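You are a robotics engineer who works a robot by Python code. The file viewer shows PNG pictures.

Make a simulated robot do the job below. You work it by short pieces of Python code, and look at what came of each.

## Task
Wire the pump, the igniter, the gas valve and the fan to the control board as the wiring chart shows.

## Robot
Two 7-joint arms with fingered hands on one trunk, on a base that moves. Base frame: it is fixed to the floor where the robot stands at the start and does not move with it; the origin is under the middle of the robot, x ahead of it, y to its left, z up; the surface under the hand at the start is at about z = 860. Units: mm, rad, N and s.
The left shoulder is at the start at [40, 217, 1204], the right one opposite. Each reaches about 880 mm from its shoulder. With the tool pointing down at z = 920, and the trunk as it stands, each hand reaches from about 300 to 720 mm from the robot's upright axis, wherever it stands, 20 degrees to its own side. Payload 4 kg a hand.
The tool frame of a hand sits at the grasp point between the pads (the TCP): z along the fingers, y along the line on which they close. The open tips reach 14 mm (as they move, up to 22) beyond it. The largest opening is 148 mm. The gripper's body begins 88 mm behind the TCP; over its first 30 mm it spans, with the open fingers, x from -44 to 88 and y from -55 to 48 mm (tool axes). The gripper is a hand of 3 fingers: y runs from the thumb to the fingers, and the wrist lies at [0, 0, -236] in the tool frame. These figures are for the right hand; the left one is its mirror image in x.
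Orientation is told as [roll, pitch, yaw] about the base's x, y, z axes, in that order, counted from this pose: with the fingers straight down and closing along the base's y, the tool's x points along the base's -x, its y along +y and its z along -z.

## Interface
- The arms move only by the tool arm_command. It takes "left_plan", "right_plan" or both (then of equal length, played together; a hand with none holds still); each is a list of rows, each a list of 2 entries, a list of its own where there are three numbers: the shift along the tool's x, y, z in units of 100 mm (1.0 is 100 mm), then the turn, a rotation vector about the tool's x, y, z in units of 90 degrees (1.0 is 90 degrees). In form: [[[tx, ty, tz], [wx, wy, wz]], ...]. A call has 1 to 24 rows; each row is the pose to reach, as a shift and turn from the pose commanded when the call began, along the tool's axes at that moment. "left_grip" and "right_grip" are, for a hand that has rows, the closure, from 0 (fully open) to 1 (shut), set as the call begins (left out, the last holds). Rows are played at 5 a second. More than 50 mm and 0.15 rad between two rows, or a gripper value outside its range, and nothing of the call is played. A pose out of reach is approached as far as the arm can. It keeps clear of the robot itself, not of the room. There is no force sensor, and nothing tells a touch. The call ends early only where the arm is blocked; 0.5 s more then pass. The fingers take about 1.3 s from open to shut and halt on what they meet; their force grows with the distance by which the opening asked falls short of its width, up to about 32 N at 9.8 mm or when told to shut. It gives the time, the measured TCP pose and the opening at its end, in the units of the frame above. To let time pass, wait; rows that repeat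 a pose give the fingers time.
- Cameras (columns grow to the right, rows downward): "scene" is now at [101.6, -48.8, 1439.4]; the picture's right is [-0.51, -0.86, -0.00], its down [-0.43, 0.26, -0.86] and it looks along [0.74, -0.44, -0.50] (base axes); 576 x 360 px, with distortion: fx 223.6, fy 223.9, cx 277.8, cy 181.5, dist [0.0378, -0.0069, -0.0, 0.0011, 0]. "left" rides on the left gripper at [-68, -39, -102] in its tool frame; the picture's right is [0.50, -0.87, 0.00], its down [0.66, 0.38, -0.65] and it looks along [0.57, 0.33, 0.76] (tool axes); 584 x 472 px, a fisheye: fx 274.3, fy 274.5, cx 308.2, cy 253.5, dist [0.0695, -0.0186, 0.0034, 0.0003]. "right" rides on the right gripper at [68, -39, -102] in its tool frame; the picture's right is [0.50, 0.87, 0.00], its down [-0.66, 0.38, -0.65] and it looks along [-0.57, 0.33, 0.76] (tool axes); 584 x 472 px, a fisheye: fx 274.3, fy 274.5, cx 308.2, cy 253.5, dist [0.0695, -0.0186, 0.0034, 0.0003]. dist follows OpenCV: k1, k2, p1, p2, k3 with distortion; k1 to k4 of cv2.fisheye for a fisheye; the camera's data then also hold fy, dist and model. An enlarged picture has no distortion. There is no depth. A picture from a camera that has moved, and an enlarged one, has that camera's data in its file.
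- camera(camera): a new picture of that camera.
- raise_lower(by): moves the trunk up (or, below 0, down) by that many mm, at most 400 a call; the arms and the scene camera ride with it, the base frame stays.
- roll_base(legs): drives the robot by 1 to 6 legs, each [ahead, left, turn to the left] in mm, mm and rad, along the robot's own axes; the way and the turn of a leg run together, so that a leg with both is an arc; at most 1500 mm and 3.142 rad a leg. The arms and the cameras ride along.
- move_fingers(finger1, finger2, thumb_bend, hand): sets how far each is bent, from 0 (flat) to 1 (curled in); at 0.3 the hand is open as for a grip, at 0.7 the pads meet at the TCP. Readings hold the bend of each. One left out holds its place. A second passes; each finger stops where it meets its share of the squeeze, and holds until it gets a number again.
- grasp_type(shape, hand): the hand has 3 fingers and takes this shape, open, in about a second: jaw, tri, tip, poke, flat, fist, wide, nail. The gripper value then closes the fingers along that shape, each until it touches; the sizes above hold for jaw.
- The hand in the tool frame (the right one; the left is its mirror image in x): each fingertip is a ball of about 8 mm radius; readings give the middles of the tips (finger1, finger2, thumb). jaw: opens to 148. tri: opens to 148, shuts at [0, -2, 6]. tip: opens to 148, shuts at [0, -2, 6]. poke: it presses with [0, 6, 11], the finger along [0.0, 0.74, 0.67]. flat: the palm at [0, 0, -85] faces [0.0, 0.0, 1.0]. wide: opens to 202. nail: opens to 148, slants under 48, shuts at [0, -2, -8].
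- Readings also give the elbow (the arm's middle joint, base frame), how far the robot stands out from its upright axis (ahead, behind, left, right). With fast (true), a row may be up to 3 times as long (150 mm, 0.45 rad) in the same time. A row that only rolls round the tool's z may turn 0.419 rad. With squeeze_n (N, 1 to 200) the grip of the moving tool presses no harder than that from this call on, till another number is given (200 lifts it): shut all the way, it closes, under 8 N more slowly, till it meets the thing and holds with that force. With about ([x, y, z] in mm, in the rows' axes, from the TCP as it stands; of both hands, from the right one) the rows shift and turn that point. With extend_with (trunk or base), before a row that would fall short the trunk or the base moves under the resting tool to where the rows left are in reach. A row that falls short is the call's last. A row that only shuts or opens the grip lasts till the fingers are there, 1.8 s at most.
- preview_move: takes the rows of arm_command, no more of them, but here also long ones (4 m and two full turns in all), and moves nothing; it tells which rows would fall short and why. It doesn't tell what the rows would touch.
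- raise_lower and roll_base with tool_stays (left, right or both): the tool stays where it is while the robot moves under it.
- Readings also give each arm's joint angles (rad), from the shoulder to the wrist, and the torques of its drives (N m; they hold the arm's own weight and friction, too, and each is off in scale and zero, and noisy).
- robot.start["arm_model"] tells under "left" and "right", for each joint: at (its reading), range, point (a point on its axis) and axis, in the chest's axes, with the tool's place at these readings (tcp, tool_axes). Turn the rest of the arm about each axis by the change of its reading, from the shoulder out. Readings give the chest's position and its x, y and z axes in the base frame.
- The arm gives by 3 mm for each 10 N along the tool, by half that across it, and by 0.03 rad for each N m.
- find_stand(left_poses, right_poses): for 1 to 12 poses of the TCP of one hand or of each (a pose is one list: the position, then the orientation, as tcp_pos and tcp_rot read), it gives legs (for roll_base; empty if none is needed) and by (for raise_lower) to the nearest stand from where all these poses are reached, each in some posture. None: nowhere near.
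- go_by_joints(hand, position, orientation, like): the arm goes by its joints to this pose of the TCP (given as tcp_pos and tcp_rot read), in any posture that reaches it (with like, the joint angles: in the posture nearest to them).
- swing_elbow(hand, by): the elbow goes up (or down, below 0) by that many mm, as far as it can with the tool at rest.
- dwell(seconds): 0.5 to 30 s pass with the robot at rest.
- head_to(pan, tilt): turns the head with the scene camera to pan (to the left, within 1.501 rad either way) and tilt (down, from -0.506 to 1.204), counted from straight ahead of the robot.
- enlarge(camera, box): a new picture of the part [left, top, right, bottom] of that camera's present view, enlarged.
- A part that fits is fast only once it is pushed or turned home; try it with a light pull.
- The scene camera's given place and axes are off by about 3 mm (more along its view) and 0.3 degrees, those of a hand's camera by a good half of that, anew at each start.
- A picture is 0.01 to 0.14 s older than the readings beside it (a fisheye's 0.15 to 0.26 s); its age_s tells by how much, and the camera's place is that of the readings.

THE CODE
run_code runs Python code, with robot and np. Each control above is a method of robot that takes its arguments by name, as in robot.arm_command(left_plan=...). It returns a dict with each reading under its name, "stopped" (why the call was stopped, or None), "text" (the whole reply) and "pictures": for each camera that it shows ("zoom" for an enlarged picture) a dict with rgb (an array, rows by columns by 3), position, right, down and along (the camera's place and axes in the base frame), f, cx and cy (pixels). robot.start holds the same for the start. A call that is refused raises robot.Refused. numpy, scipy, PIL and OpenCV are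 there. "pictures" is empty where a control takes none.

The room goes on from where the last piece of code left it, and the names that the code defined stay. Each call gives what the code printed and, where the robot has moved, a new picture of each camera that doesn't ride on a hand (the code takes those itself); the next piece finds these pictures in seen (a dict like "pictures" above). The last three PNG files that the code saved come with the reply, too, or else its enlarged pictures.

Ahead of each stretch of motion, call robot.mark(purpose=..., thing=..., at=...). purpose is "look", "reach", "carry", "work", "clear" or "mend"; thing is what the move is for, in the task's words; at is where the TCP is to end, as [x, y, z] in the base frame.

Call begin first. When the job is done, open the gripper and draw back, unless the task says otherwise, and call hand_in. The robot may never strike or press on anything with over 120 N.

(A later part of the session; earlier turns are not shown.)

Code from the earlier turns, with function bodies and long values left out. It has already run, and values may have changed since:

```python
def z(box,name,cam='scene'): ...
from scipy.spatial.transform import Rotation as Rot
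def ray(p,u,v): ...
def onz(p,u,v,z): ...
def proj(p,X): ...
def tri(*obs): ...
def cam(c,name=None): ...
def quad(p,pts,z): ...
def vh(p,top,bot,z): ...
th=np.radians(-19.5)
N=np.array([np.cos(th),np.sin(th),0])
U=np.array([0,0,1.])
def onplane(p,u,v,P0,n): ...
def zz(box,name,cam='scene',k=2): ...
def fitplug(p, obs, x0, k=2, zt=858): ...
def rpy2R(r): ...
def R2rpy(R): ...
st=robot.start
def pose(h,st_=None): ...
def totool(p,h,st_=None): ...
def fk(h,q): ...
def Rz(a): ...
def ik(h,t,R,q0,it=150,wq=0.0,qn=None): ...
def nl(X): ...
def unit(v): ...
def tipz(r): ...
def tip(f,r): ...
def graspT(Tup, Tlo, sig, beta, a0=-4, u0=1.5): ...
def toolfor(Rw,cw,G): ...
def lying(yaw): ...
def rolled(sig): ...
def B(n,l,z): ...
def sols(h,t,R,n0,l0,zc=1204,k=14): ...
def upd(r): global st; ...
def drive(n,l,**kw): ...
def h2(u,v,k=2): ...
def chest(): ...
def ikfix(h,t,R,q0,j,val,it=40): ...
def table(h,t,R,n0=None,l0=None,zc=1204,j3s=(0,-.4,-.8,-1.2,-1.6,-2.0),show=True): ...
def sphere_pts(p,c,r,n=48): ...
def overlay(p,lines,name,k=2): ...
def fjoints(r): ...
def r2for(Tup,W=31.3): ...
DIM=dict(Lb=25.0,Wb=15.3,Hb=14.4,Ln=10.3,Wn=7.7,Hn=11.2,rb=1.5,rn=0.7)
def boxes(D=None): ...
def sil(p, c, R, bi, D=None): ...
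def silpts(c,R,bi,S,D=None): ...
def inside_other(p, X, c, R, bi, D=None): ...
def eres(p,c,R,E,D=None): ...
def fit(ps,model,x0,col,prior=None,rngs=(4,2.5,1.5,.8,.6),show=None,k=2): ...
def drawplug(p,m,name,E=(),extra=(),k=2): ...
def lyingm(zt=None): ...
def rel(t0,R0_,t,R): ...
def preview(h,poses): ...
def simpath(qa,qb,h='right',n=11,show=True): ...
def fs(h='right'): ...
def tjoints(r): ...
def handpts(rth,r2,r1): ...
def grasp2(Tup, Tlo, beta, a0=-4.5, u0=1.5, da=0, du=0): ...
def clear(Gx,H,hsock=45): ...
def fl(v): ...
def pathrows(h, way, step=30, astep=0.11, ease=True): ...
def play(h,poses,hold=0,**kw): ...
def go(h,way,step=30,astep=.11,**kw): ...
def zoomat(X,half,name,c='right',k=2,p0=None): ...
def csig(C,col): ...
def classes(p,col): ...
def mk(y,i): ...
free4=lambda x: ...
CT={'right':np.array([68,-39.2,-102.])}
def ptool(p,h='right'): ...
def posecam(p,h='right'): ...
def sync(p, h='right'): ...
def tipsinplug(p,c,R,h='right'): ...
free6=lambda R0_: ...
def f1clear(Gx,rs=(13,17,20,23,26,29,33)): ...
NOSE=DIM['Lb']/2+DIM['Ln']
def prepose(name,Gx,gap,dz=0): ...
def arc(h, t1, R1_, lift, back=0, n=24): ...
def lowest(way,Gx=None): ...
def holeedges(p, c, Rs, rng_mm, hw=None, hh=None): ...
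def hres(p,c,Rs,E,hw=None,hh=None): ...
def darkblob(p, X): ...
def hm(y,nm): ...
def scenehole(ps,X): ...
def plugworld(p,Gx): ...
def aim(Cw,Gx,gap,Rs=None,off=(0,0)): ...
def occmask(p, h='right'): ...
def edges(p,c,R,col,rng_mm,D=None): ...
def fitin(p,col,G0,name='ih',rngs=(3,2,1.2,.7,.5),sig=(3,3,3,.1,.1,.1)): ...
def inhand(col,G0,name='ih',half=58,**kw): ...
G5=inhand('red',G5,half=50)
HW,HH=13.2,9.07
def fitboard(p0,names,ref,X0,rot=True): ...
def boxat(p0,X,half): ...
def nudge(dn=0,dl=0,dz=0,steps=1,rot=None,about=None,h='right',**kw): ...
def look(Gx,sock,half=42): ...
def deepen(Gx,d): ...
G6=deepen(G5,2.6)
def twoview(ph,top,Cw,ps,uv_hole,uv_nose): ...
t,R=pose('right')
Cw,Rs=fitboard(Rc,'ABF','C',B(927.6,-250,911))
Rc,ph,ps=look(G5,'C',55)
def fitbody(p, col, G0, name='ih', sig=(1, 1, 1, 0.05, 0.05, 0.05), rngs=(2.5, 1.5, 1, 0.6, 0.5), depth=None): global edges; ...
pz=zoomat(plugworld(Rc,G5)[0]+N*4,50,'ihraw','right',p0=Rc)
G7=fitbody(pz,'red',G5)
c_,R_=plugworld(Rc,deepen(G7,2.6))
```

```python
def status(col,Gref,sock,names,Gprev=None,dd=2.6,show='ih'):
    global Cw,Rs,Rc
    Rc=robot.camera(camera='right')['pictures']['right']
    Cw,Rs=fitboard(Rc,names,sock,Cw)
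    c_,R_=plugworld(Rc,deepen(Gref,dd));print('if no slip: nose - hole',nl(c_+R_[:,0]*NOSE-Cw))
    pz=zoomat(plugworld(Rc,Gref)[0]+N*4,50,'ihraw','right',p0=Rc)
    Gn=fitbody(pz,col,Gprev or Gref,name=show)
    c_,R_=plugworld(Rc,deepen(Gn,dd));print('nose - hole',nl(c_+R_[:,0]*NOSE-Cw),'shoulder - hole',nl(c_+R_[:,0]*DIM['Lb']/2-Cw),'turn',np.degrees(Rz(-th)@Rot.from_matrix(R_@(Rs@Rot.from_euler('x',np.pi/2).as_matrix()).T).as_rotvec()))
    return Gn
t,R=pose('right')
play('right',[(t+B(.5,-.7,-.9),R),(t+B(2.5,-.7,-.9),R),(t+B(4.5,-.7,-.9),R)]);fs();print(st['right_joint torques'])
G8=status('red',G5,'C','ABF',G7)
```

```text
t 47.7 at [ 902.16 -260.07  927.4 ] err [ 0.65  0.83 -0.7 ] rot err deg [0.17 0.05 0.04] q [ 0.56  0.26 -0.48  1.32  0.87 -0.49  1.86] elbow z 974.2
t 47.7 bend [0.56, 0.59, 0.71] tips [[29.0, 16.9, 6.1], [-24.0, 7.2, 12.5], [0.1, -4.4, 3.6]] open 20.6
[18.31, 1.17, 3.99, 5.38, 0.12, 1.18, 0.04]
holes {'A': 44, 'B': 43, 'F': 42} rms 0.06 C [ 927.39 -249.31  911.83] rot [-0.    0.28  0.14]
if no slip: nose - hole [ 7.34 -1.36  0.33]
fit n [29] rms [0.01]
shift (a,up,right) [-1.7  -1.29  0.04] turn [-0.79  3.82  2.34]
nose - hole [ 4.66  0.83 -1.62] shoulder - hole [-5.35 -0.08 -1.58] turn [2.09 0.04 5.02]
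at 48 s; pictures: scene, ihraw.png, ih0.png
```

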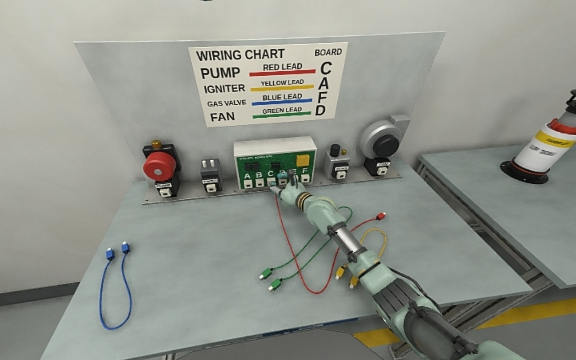

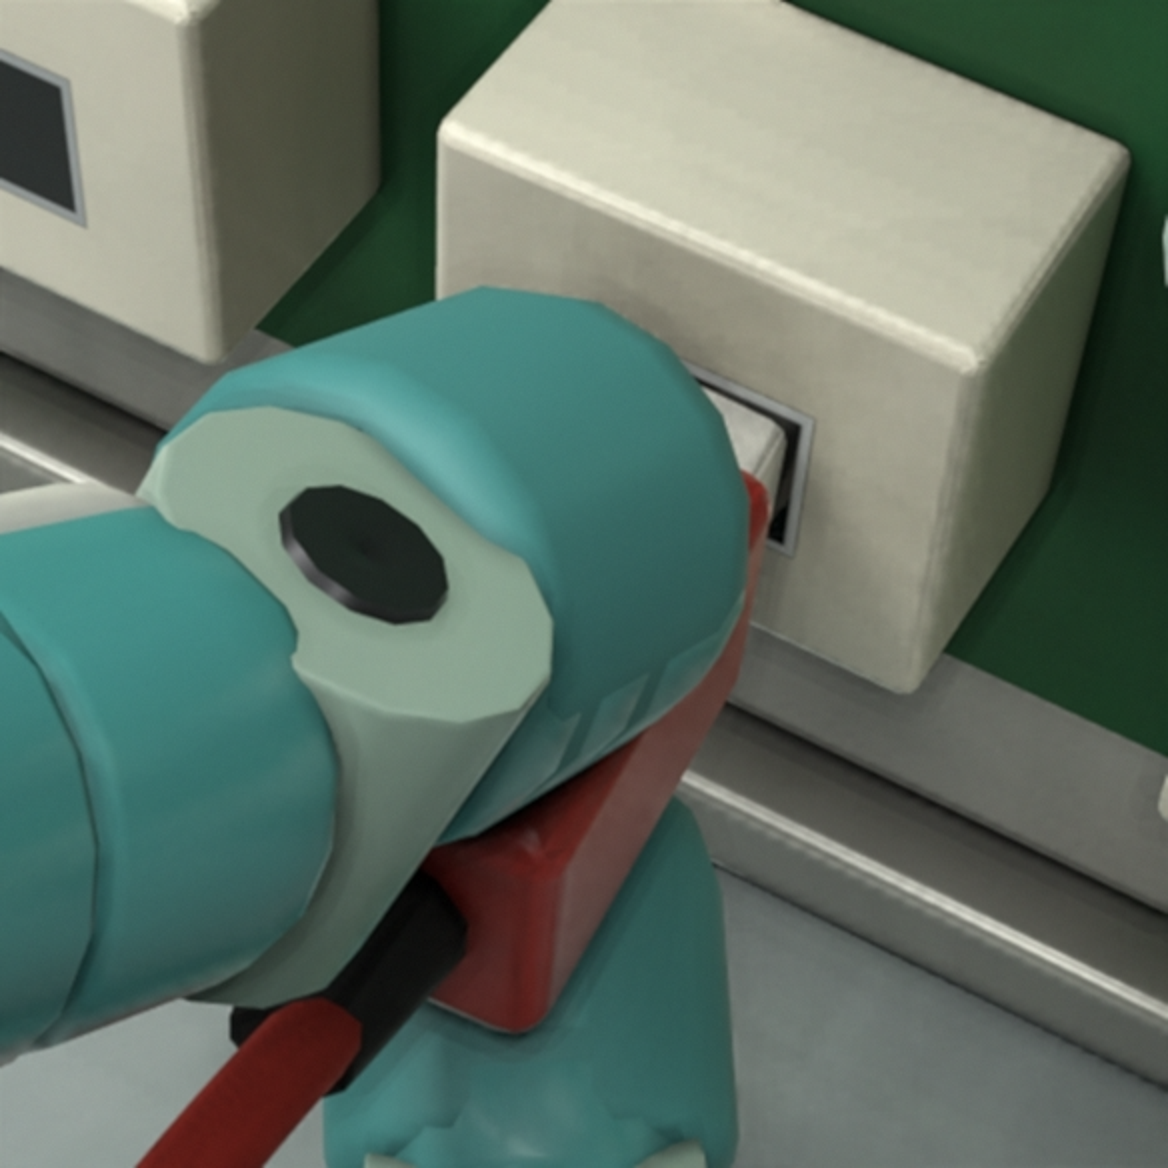

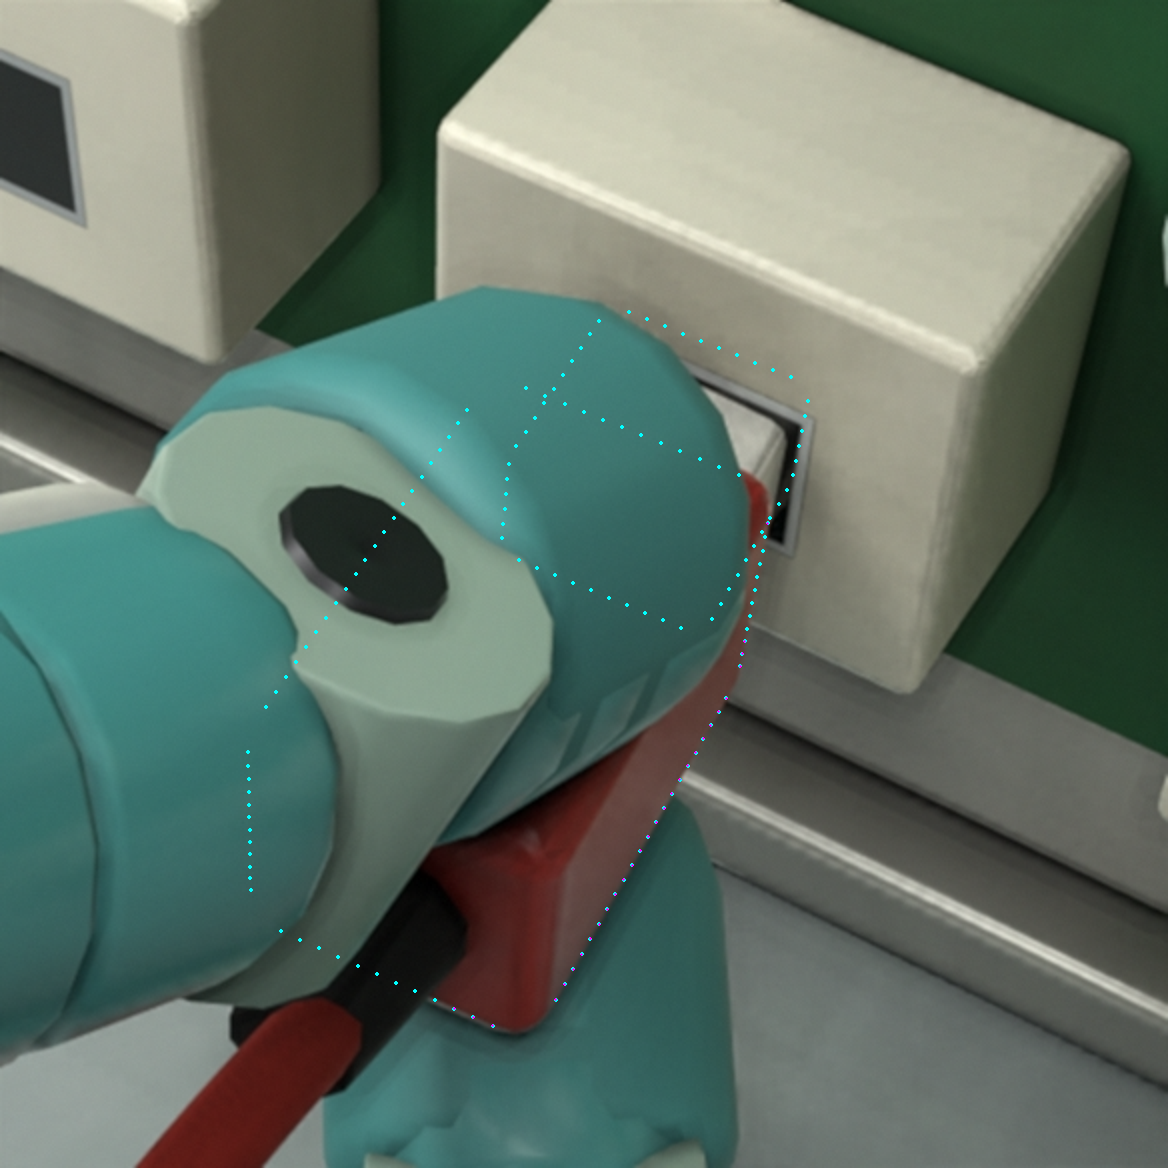

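```python
t,R=pose('right')
play('right',[(t+B(0,1.5,.2),R),(t+B(1.6,1.6,.2),R),(t+B(3.3,1.6,.2),R),(t+B(5,1.6,.2),R)]);fs();print(st['right_joint torques'])
G9=status('red',G5,'C','ABF',G8)
```

```text
t 49.0 at [ 908.48 -258.15  928.2 ] err [1.32 0.32 0.6 ] rot err deg [-0.16 -0.08  0.01] q [ 0.58  0.25 -0.49  1.29  0.88 -0.47  1.85] elbow z 979.1
t 49.0 bend [0.56, 0.6, 0.71] tips [[29.0, 16.9, 6.1], [-22.2, 4.9, 13.2], [0.1, -4.4, 3.6]] open 20.1
[18.05, 2.01, 4.12, 4.82, 0.03, 1.1, 0.04]
holes {'A': 42, 'B': 42, 'F': 42} rms 0.06 C [ 927.78 -248.67  910.64] rot [-0.14  0.25  0.23]
if no slip: nose - hole [13.77  1.25  0.52]
fit n [19] rms [0.06]
shift (a,up,right) [-0.02 -0.1   0.31] turn [-1.69 -6.26 -1.96]
nose - hole [11.16  0.62 -2.37] shoulder - hole [ 1.12  0.78 -1.98] turn [ 0.18  2.02 -1.17]
at 49 s; pictures: scene, ihraw.png, ih0.png
```

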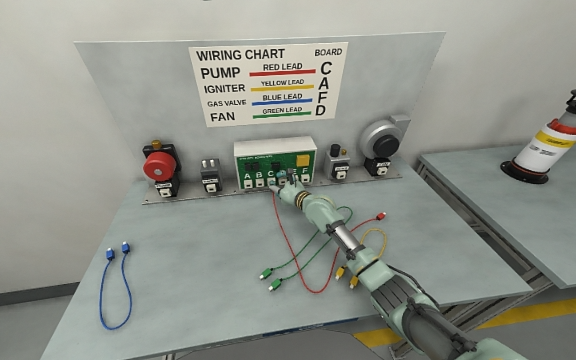

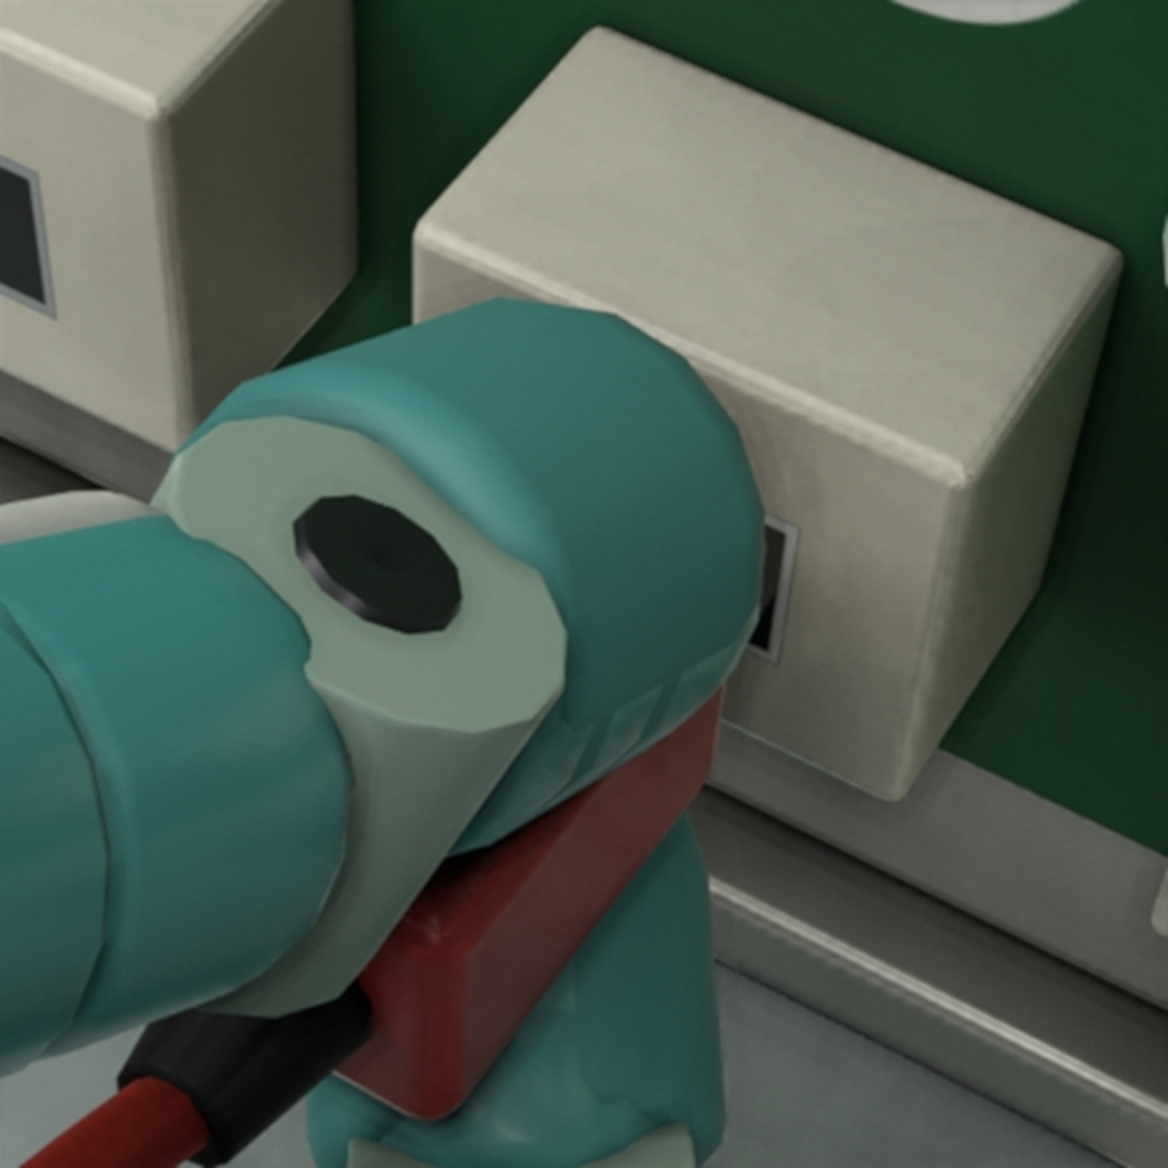

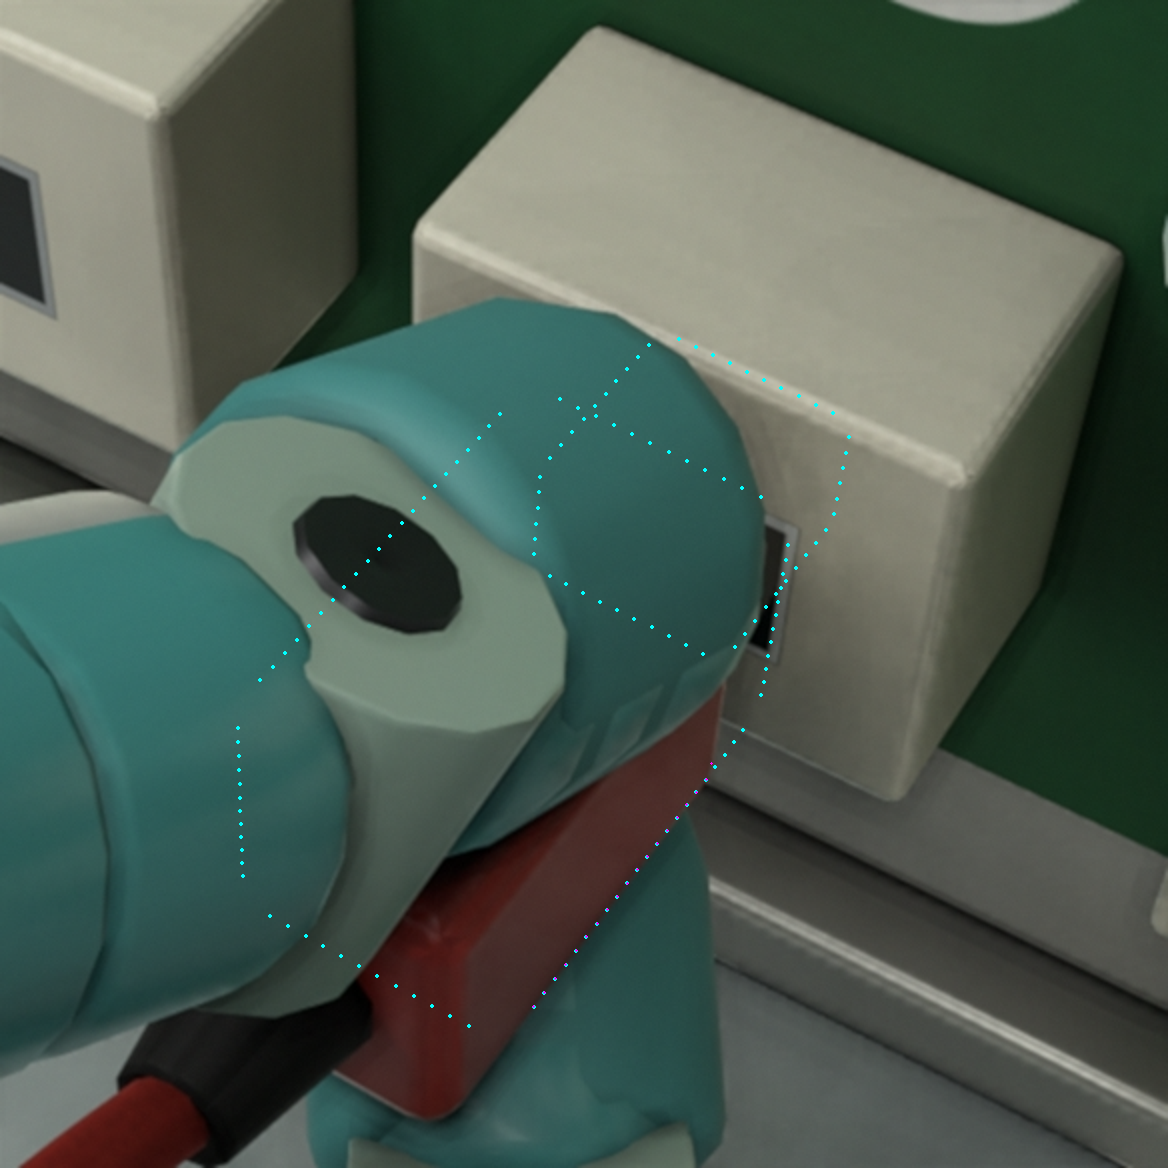

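```python
Gg=(G9[0],G9[1]-G9[0][:,0]*6.5)
G9=status('red',G5,'C','ABF',Gg)
print('tips in plug',(np.array(st['right_fingertips'])-G9[1])@G9[0])
ps=zoomat(B(905,-251,902),10,'ls','scene')
```

```text
holes {'A': 42, 'B': 42, 'F': 42} rms 0.06 C [ 927.79 -248.66  910.63] rot [-0.15  0.27  0.22]
if no slip: nose - hole [13.76  1.24  0.54]
fit n [30] rms [0.02]
shift (a,up,right) [0.77 0.44 0.2 ] turn [ 0.71 -0.72  2.34]
nose - hole [ 5.41  0.23 -0.81] shoulder - hole [-4.64  0.52 -0.82] turn [ 0.88 -0.34 -1.89]
tips in plug [[23.34 33.1  27.2 ]
 [ 3.65 -8.29  0.46]
 [ 1.54 17.48  3.2 ]]
at 49 s; pictures: ihraw.png, ih0.png, ls.png
```

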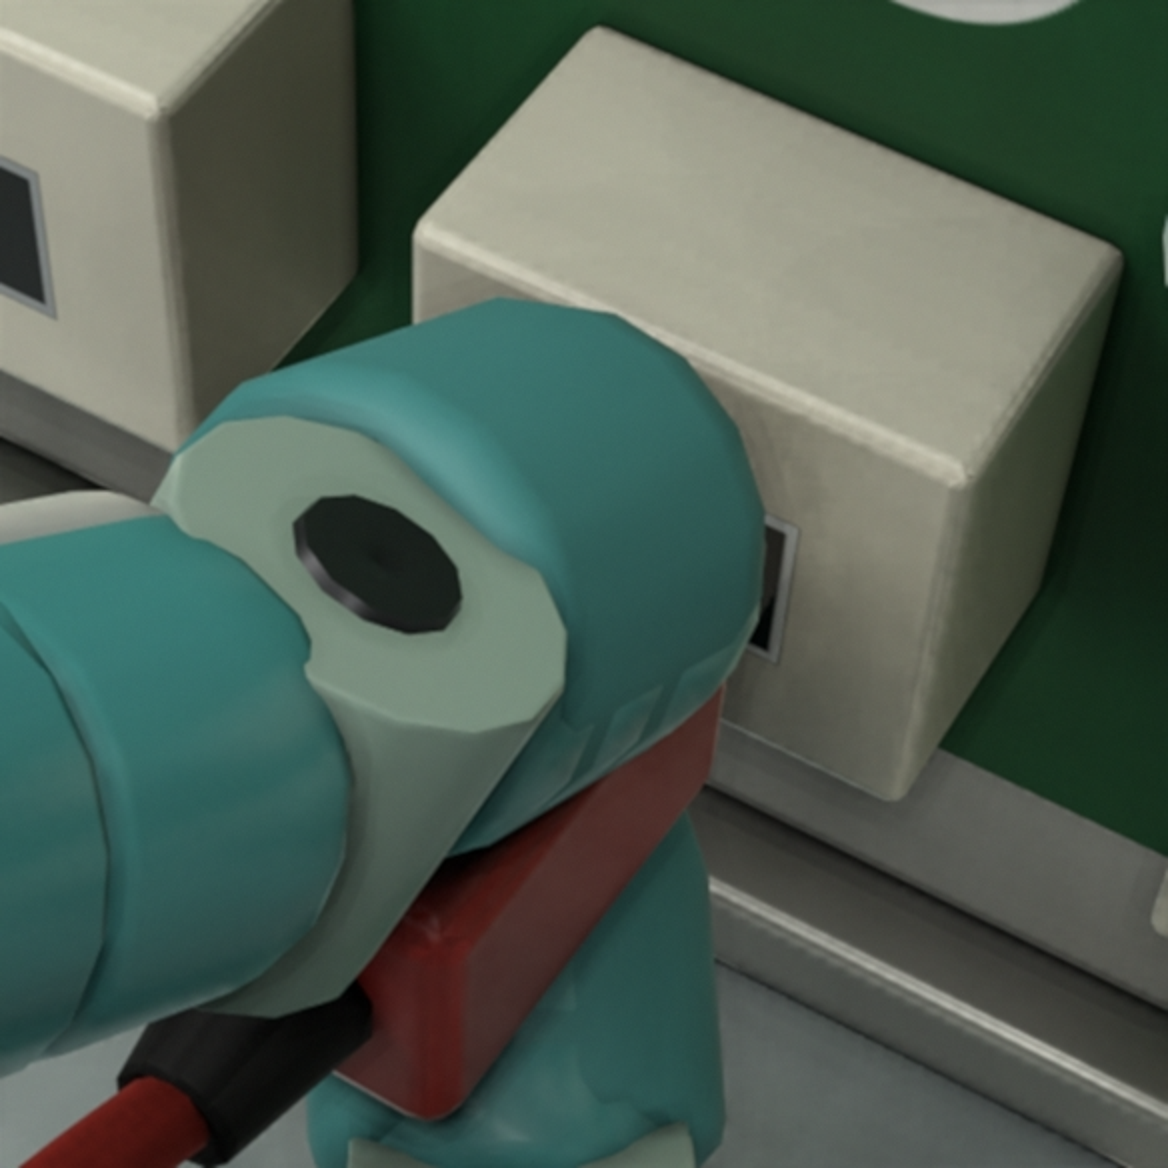

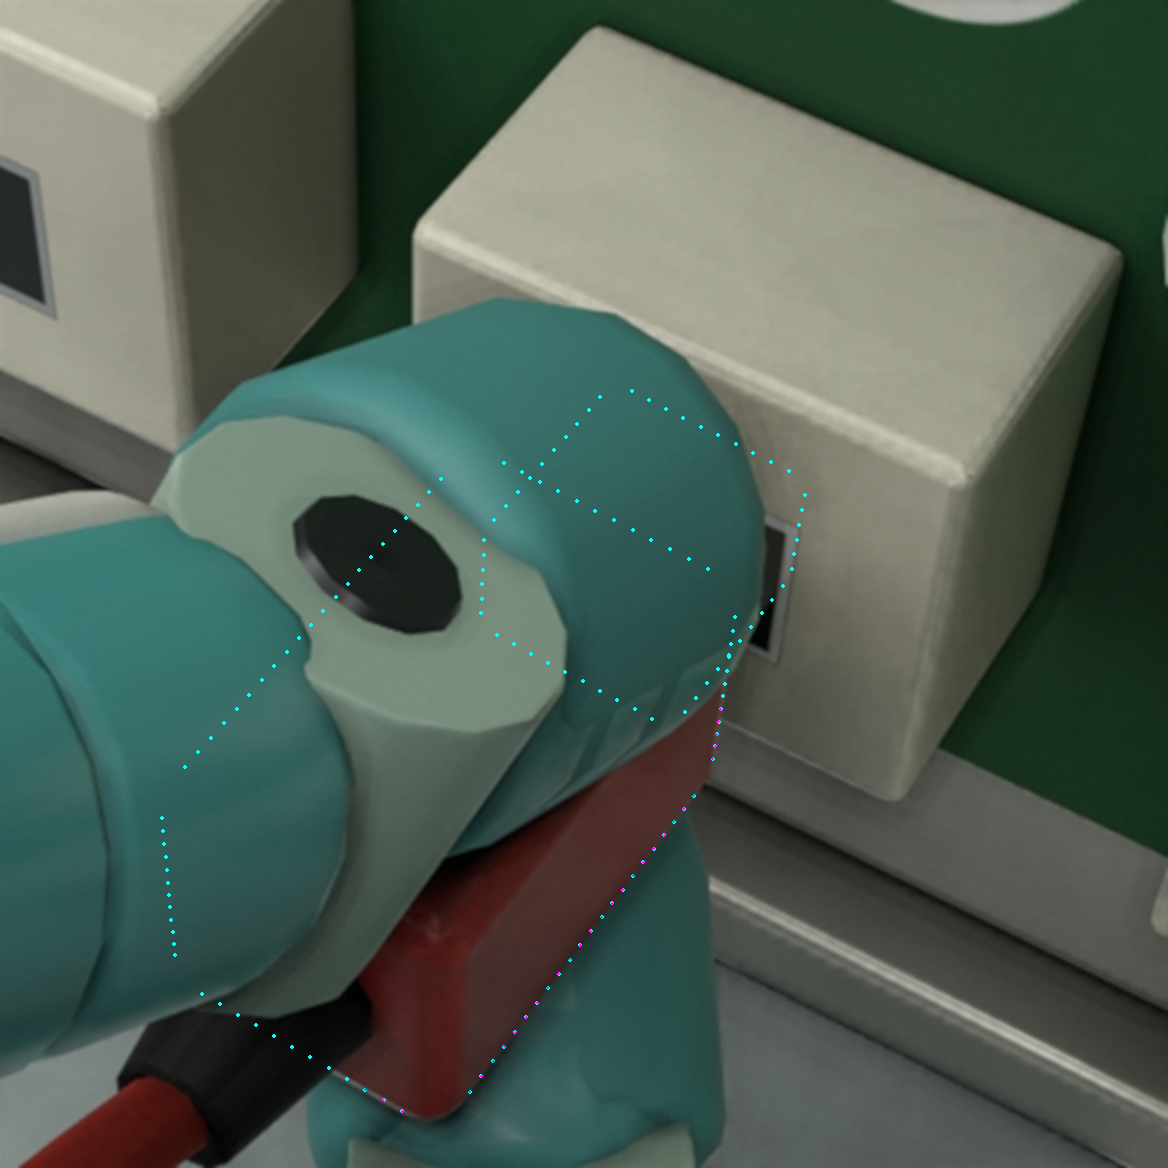

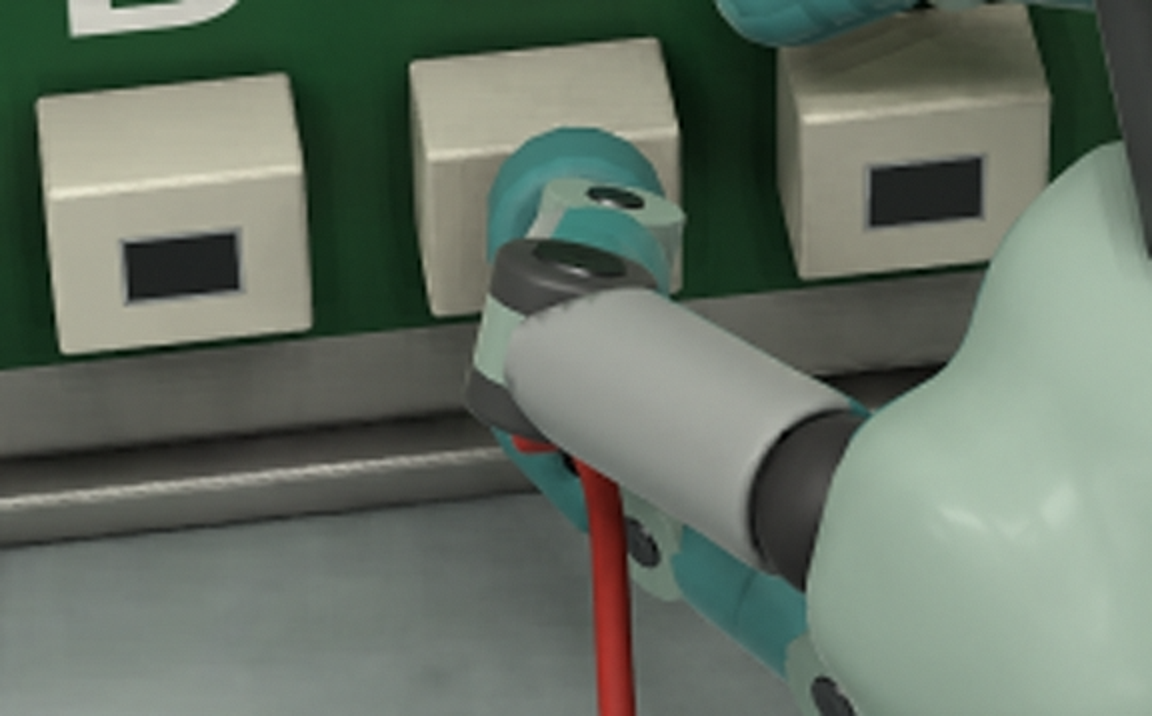

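```python
robot.mark(purpose='mend',thing='red lead plug, half in socket C: grip anew from behind',at=fl(pose('right')[0]-N*22))
tq0=np.array(st['right_joint torques'])
upd(robot.move_fingers(finger2=0.565,hand='right'));fs();print(tq0,np.array(st['right_joint torques']))
G10=status('red',G5,'C','ABF',G9)
print('tips in plug',(np.array(st['right_fingertips'])-G10[1])@G10[0])
```

```text
t 50.0 bend [0.56, 0.56, 0.72] tips [[29.0, 16.9, 6.1], [-29.2, 12.6, 10.7], [0.1, -4.4, 3.6]] open 20.4
[18.05  2.01  4.12  4.82  0.03  1.1   0.04] [15.8   0.61  3.61  5.61  0.16  0.72  0.1 ]
holes {'A': 43, 'B': 42, 'F': 42} rms 0.06 C [ 927.34 -249.85  912.1 ] rot [-0.12  0.26  0.15]
if no slip: nose - hole [16.08  0.85  1.29]
fit n [31] rms [0.02]
shift (a,up,right) [-1.69 -1.44  1.16] turn [-1.12  4.55 -0.59]
nose - hole [ 5.97  0.6  -1.79] shoulder - hole [-4.07  0.12 -1.72] turn [-0.16  0.11  2.58]
tips in plug [[ 22.5   34.26  28.6 ]
 [  2.89 -15.62   5.05]
 [  2.85  18.91   2.66]]
at 50 s; pictures: scene, ihraw.png, ih0.png
```

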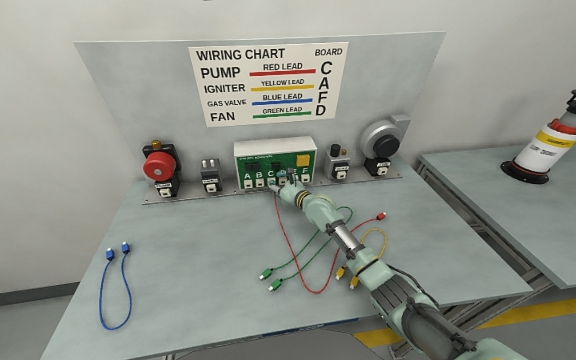

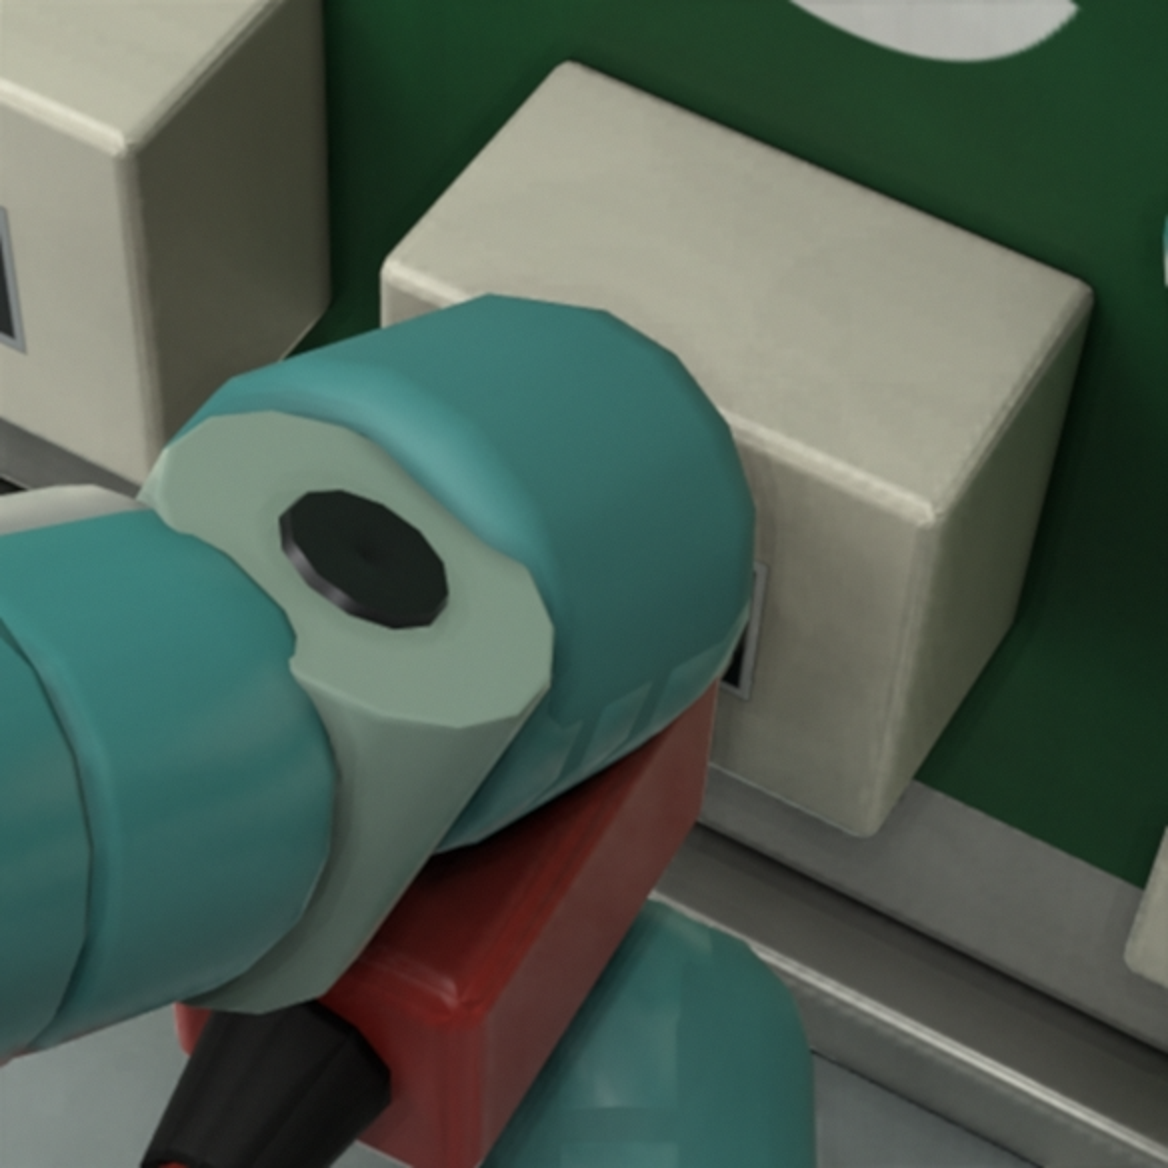

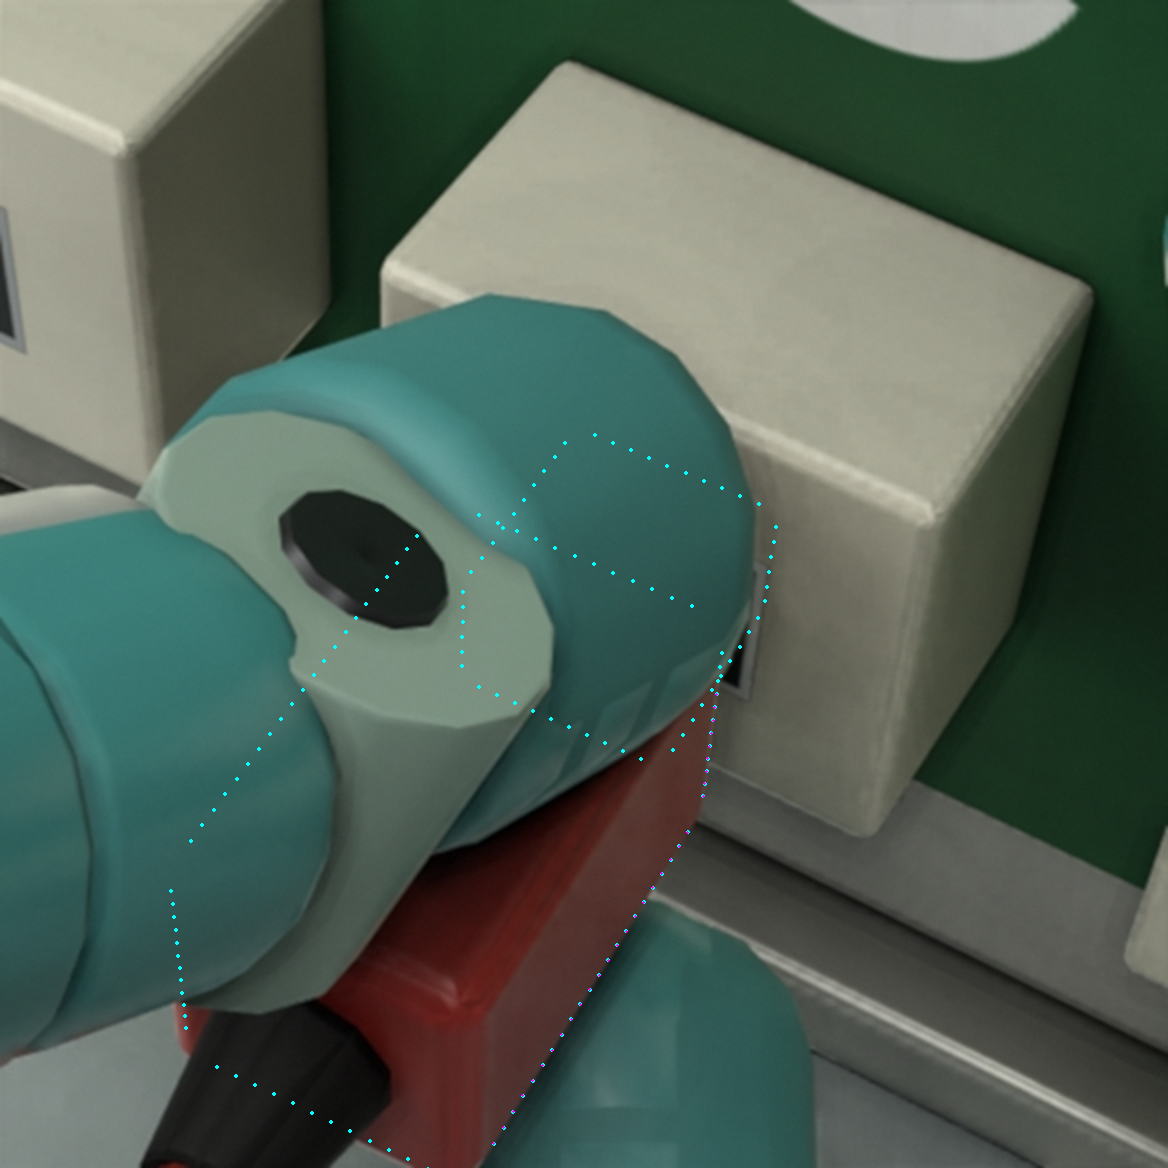

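```python
t,R=pose('right')
play('right',[(t+B(-4,.7,0),R),(t+B(-8,1.2,-.5),R),(t+B(-11,1.5,-1.0),R)]);fs();tq0=np.array(st['right_joint torques']);print(tq0)
upd(robot.move_fingers(finger2=0.78,hand='right'));fs();print(np.array(st['right_joint torques']))
Gg=(G10[0],G10[1]+G10[0]@np.array([10.5,1.6,1]))
G11=status('red',G5,'C','ABF',Gg)
T=np.array(st['right_fingertips']);print('tips in plug',(T-G11[1])@G11[0],'dist',np.linalg.norm(T[1]-T[2]))
```

```text
t 51.0 at [ 898.62 -256.66  927.8 ] err [-0.59 -0.51 -1.1 ] rot err deg [ 0.02 -0.02  0.11] q [ 0.55  0.24 -0.46  1.34  0.84 -0.5   1.87] elbow z 971.3
t 51.0 bend [0.56, 0.56, 0.72] tips [[29.0, 16.9, 6.1], [-28.0, 11.4, 12.0], [0.1, -4.4, 3.6]] open 20.4
[15.19  1.61  3.91  5.86  0.05  0.67  0.09]
t 51.9 bend [0.56, 0.6, 0.7] tips [[29.0, 16.9, 6.1], [-22.0, 11.2, 7.4], [0.2, -5.2, 5.2]] open 21.3
[16.82  1.36  3.3   5.19  0.15  0.92 -0.07]
holes {'A': 44, 'B': 43, 'F': 42} rms 0.06 C [ 927.02 -249.96  911.5 ] rot [-0.04  0.19  0.2 ]
if no slip: nose - hole [ 4.63  2.03 -0.75]
fit n [43] rms [0.05]
shift (a,up,right) [0.39 0.16 0.62] turn [-2.62 -0.61  2.24]
nose - hole [ 5.61  0.43 -1.15] shoulder - hole [-4.42  0.05 -1.48] turn [-2.62 -2.14  1.93]
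tips in plug [[13.14 30.74 28.3 ]
 [-8.86 -9.66  5.52]
 [-6.17 17.45  0.57]] dist 27.688264662127168
at 52 s; pictures: scene, ihraw.png, ih0.png
```

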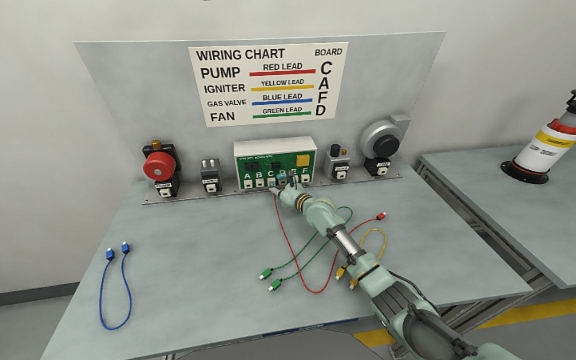

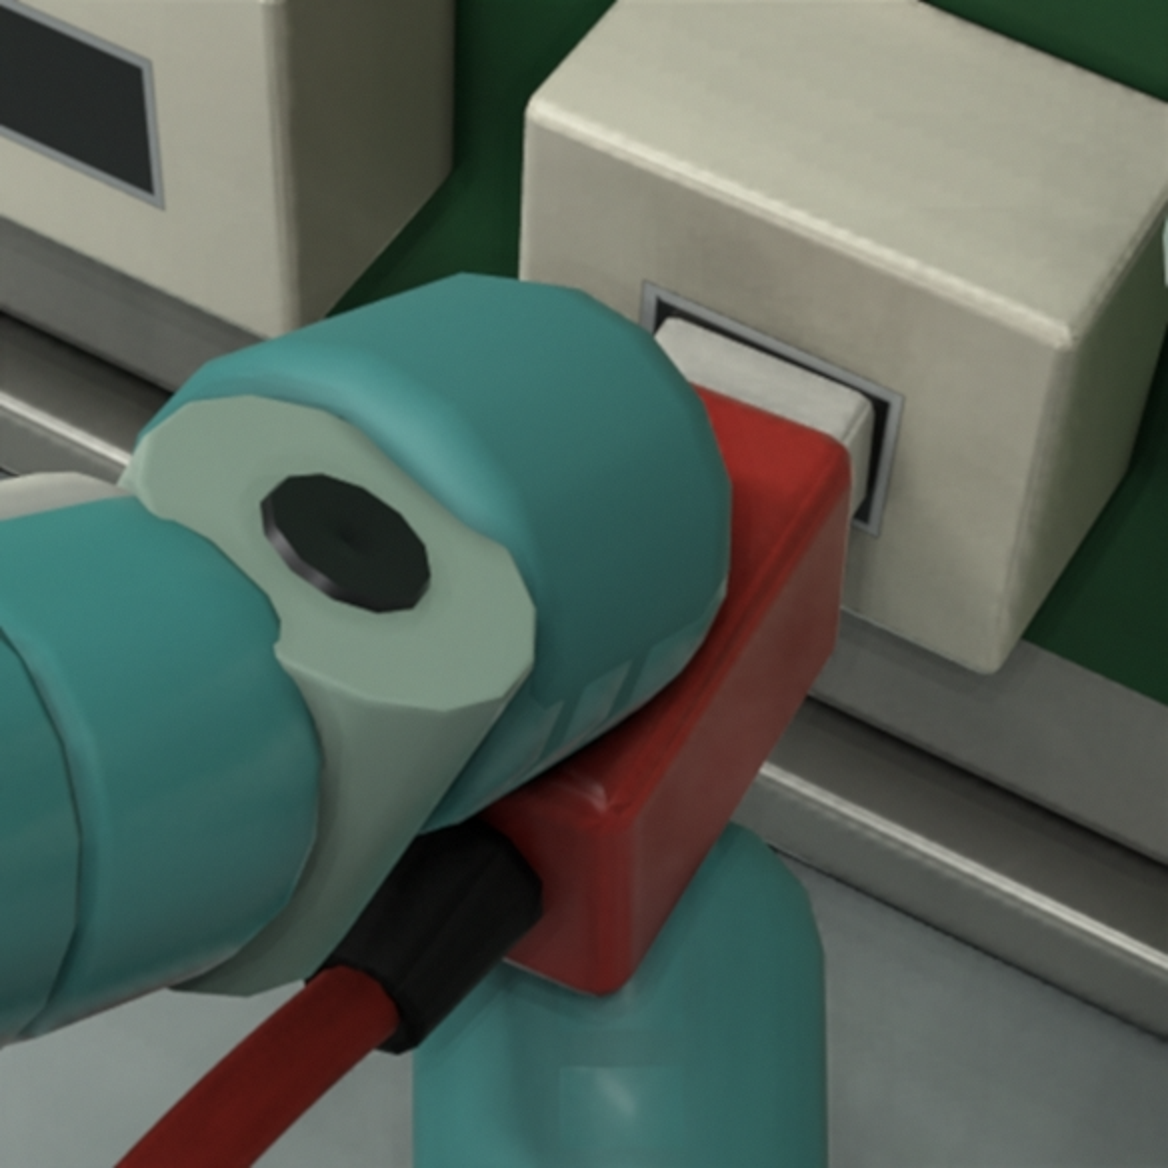

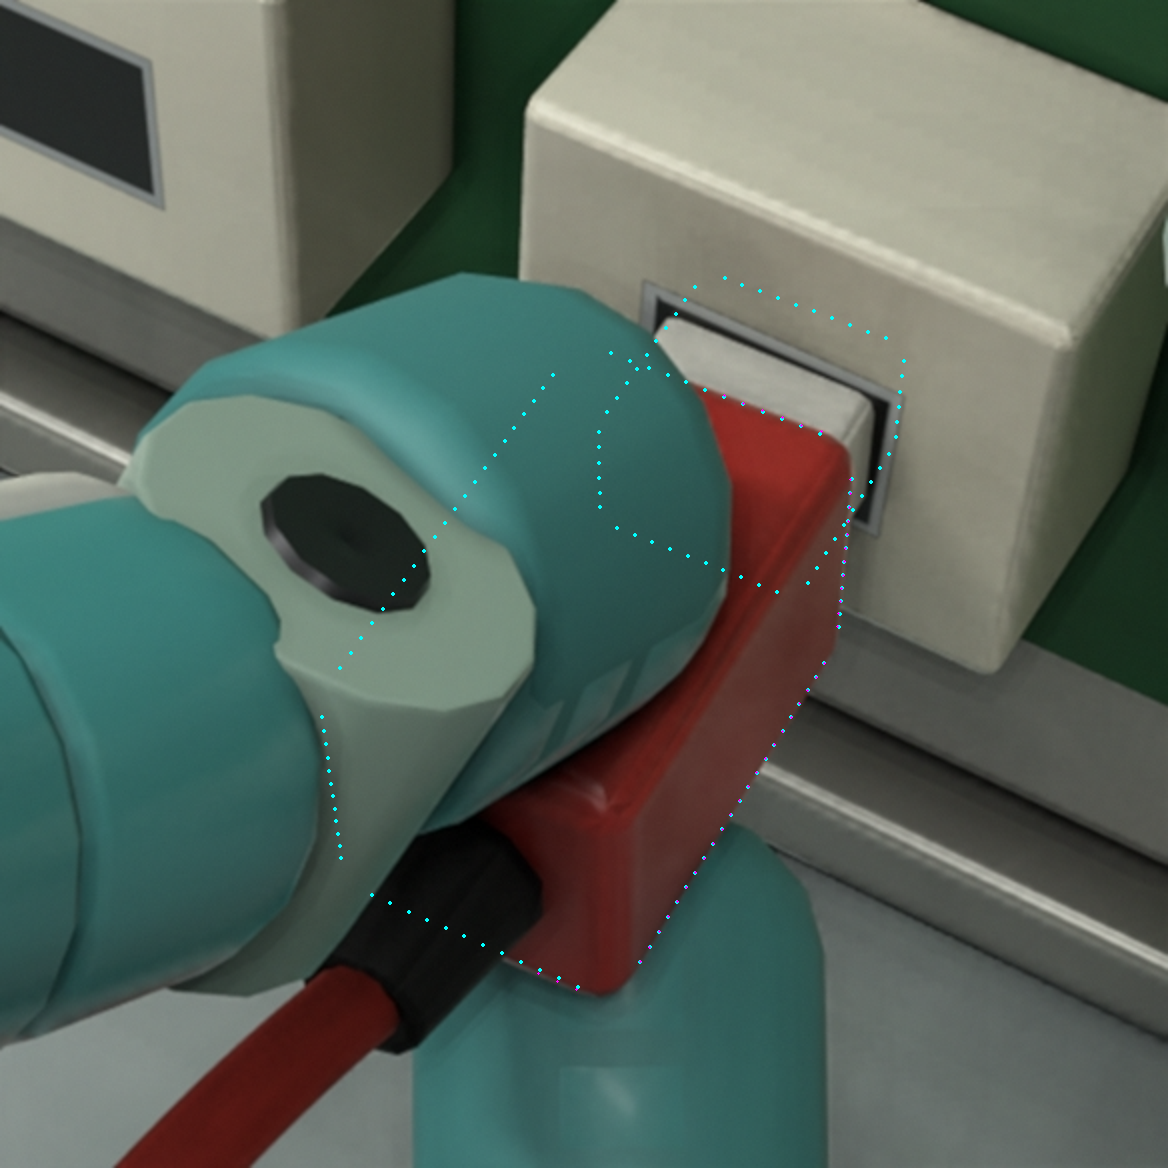

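```python
robot.mark(purpose='work',thing='red lead plug into board socket C',at=fl(pose('right')[0]+N*9))
t,R=pose('right')
play('right',[(t+B(2.7,0,.4),R),(t+B(5.4,0,.6),R),(t+B(8,0,.6),R)]);fs();print(np.array(st['right_joint torques']))
Gg=(G11[0],G11[1]-G11[0][:,0]*3.5)
G12=status('red',G11,'C','ABF',Gg)
T=np.array(st['right_fingertips']);print('tips in plug',(T-G12[1])@G12[0],'dist',np.linalg.norm(T[1]-T[2]))
```

```text
t 52.9 at [ 900.67 -257.95  927.6 ] err [-5.58 -0.84 -0.3 ] rot err deg [-0.04  0.36  0.03] q [ 0.56  0.25 -0.48  1.31  0.87 -0.49  1.86] elbow z 971.4
t 52.9 bend [0.56, 0.61, 0.71] tips [[29.0, 16.9, 6.1], [-21.8, 9.7, 8.2], [-0.7, -5.9, 5.4]] open 21.5
[21.29  1.64  5.79  5.26 -0.27  1.74 -0.1 ]
holes {'A': 44, 'B': 43, 'F': 42} rms 0.06 C [ 927.82 -250.17  911.63] rot [-0.16  0.39  0.23]
if no slip: nose - hole [ 7.38  0.7  -1.17]
fit n [43] rms [0.03]
shift (a,up,right) [1.49 0.9  0.24] turn [-0.03 -0.12 -0.98]
nose - hole [ 5.35  0.35 -0.7 ] shoulder - hole [-4.69 -0.03 -0.78] turn [-2.61 -0.86  1.96]
tips in plug [[14.69 30.08 28.04]
 [-6.34 -9.97  3.76]
 [-4.85 16.01 -0.63]] dist 26.389581277466306
at 53 s; pictures: scene, ihraw.png, ih0.png
```

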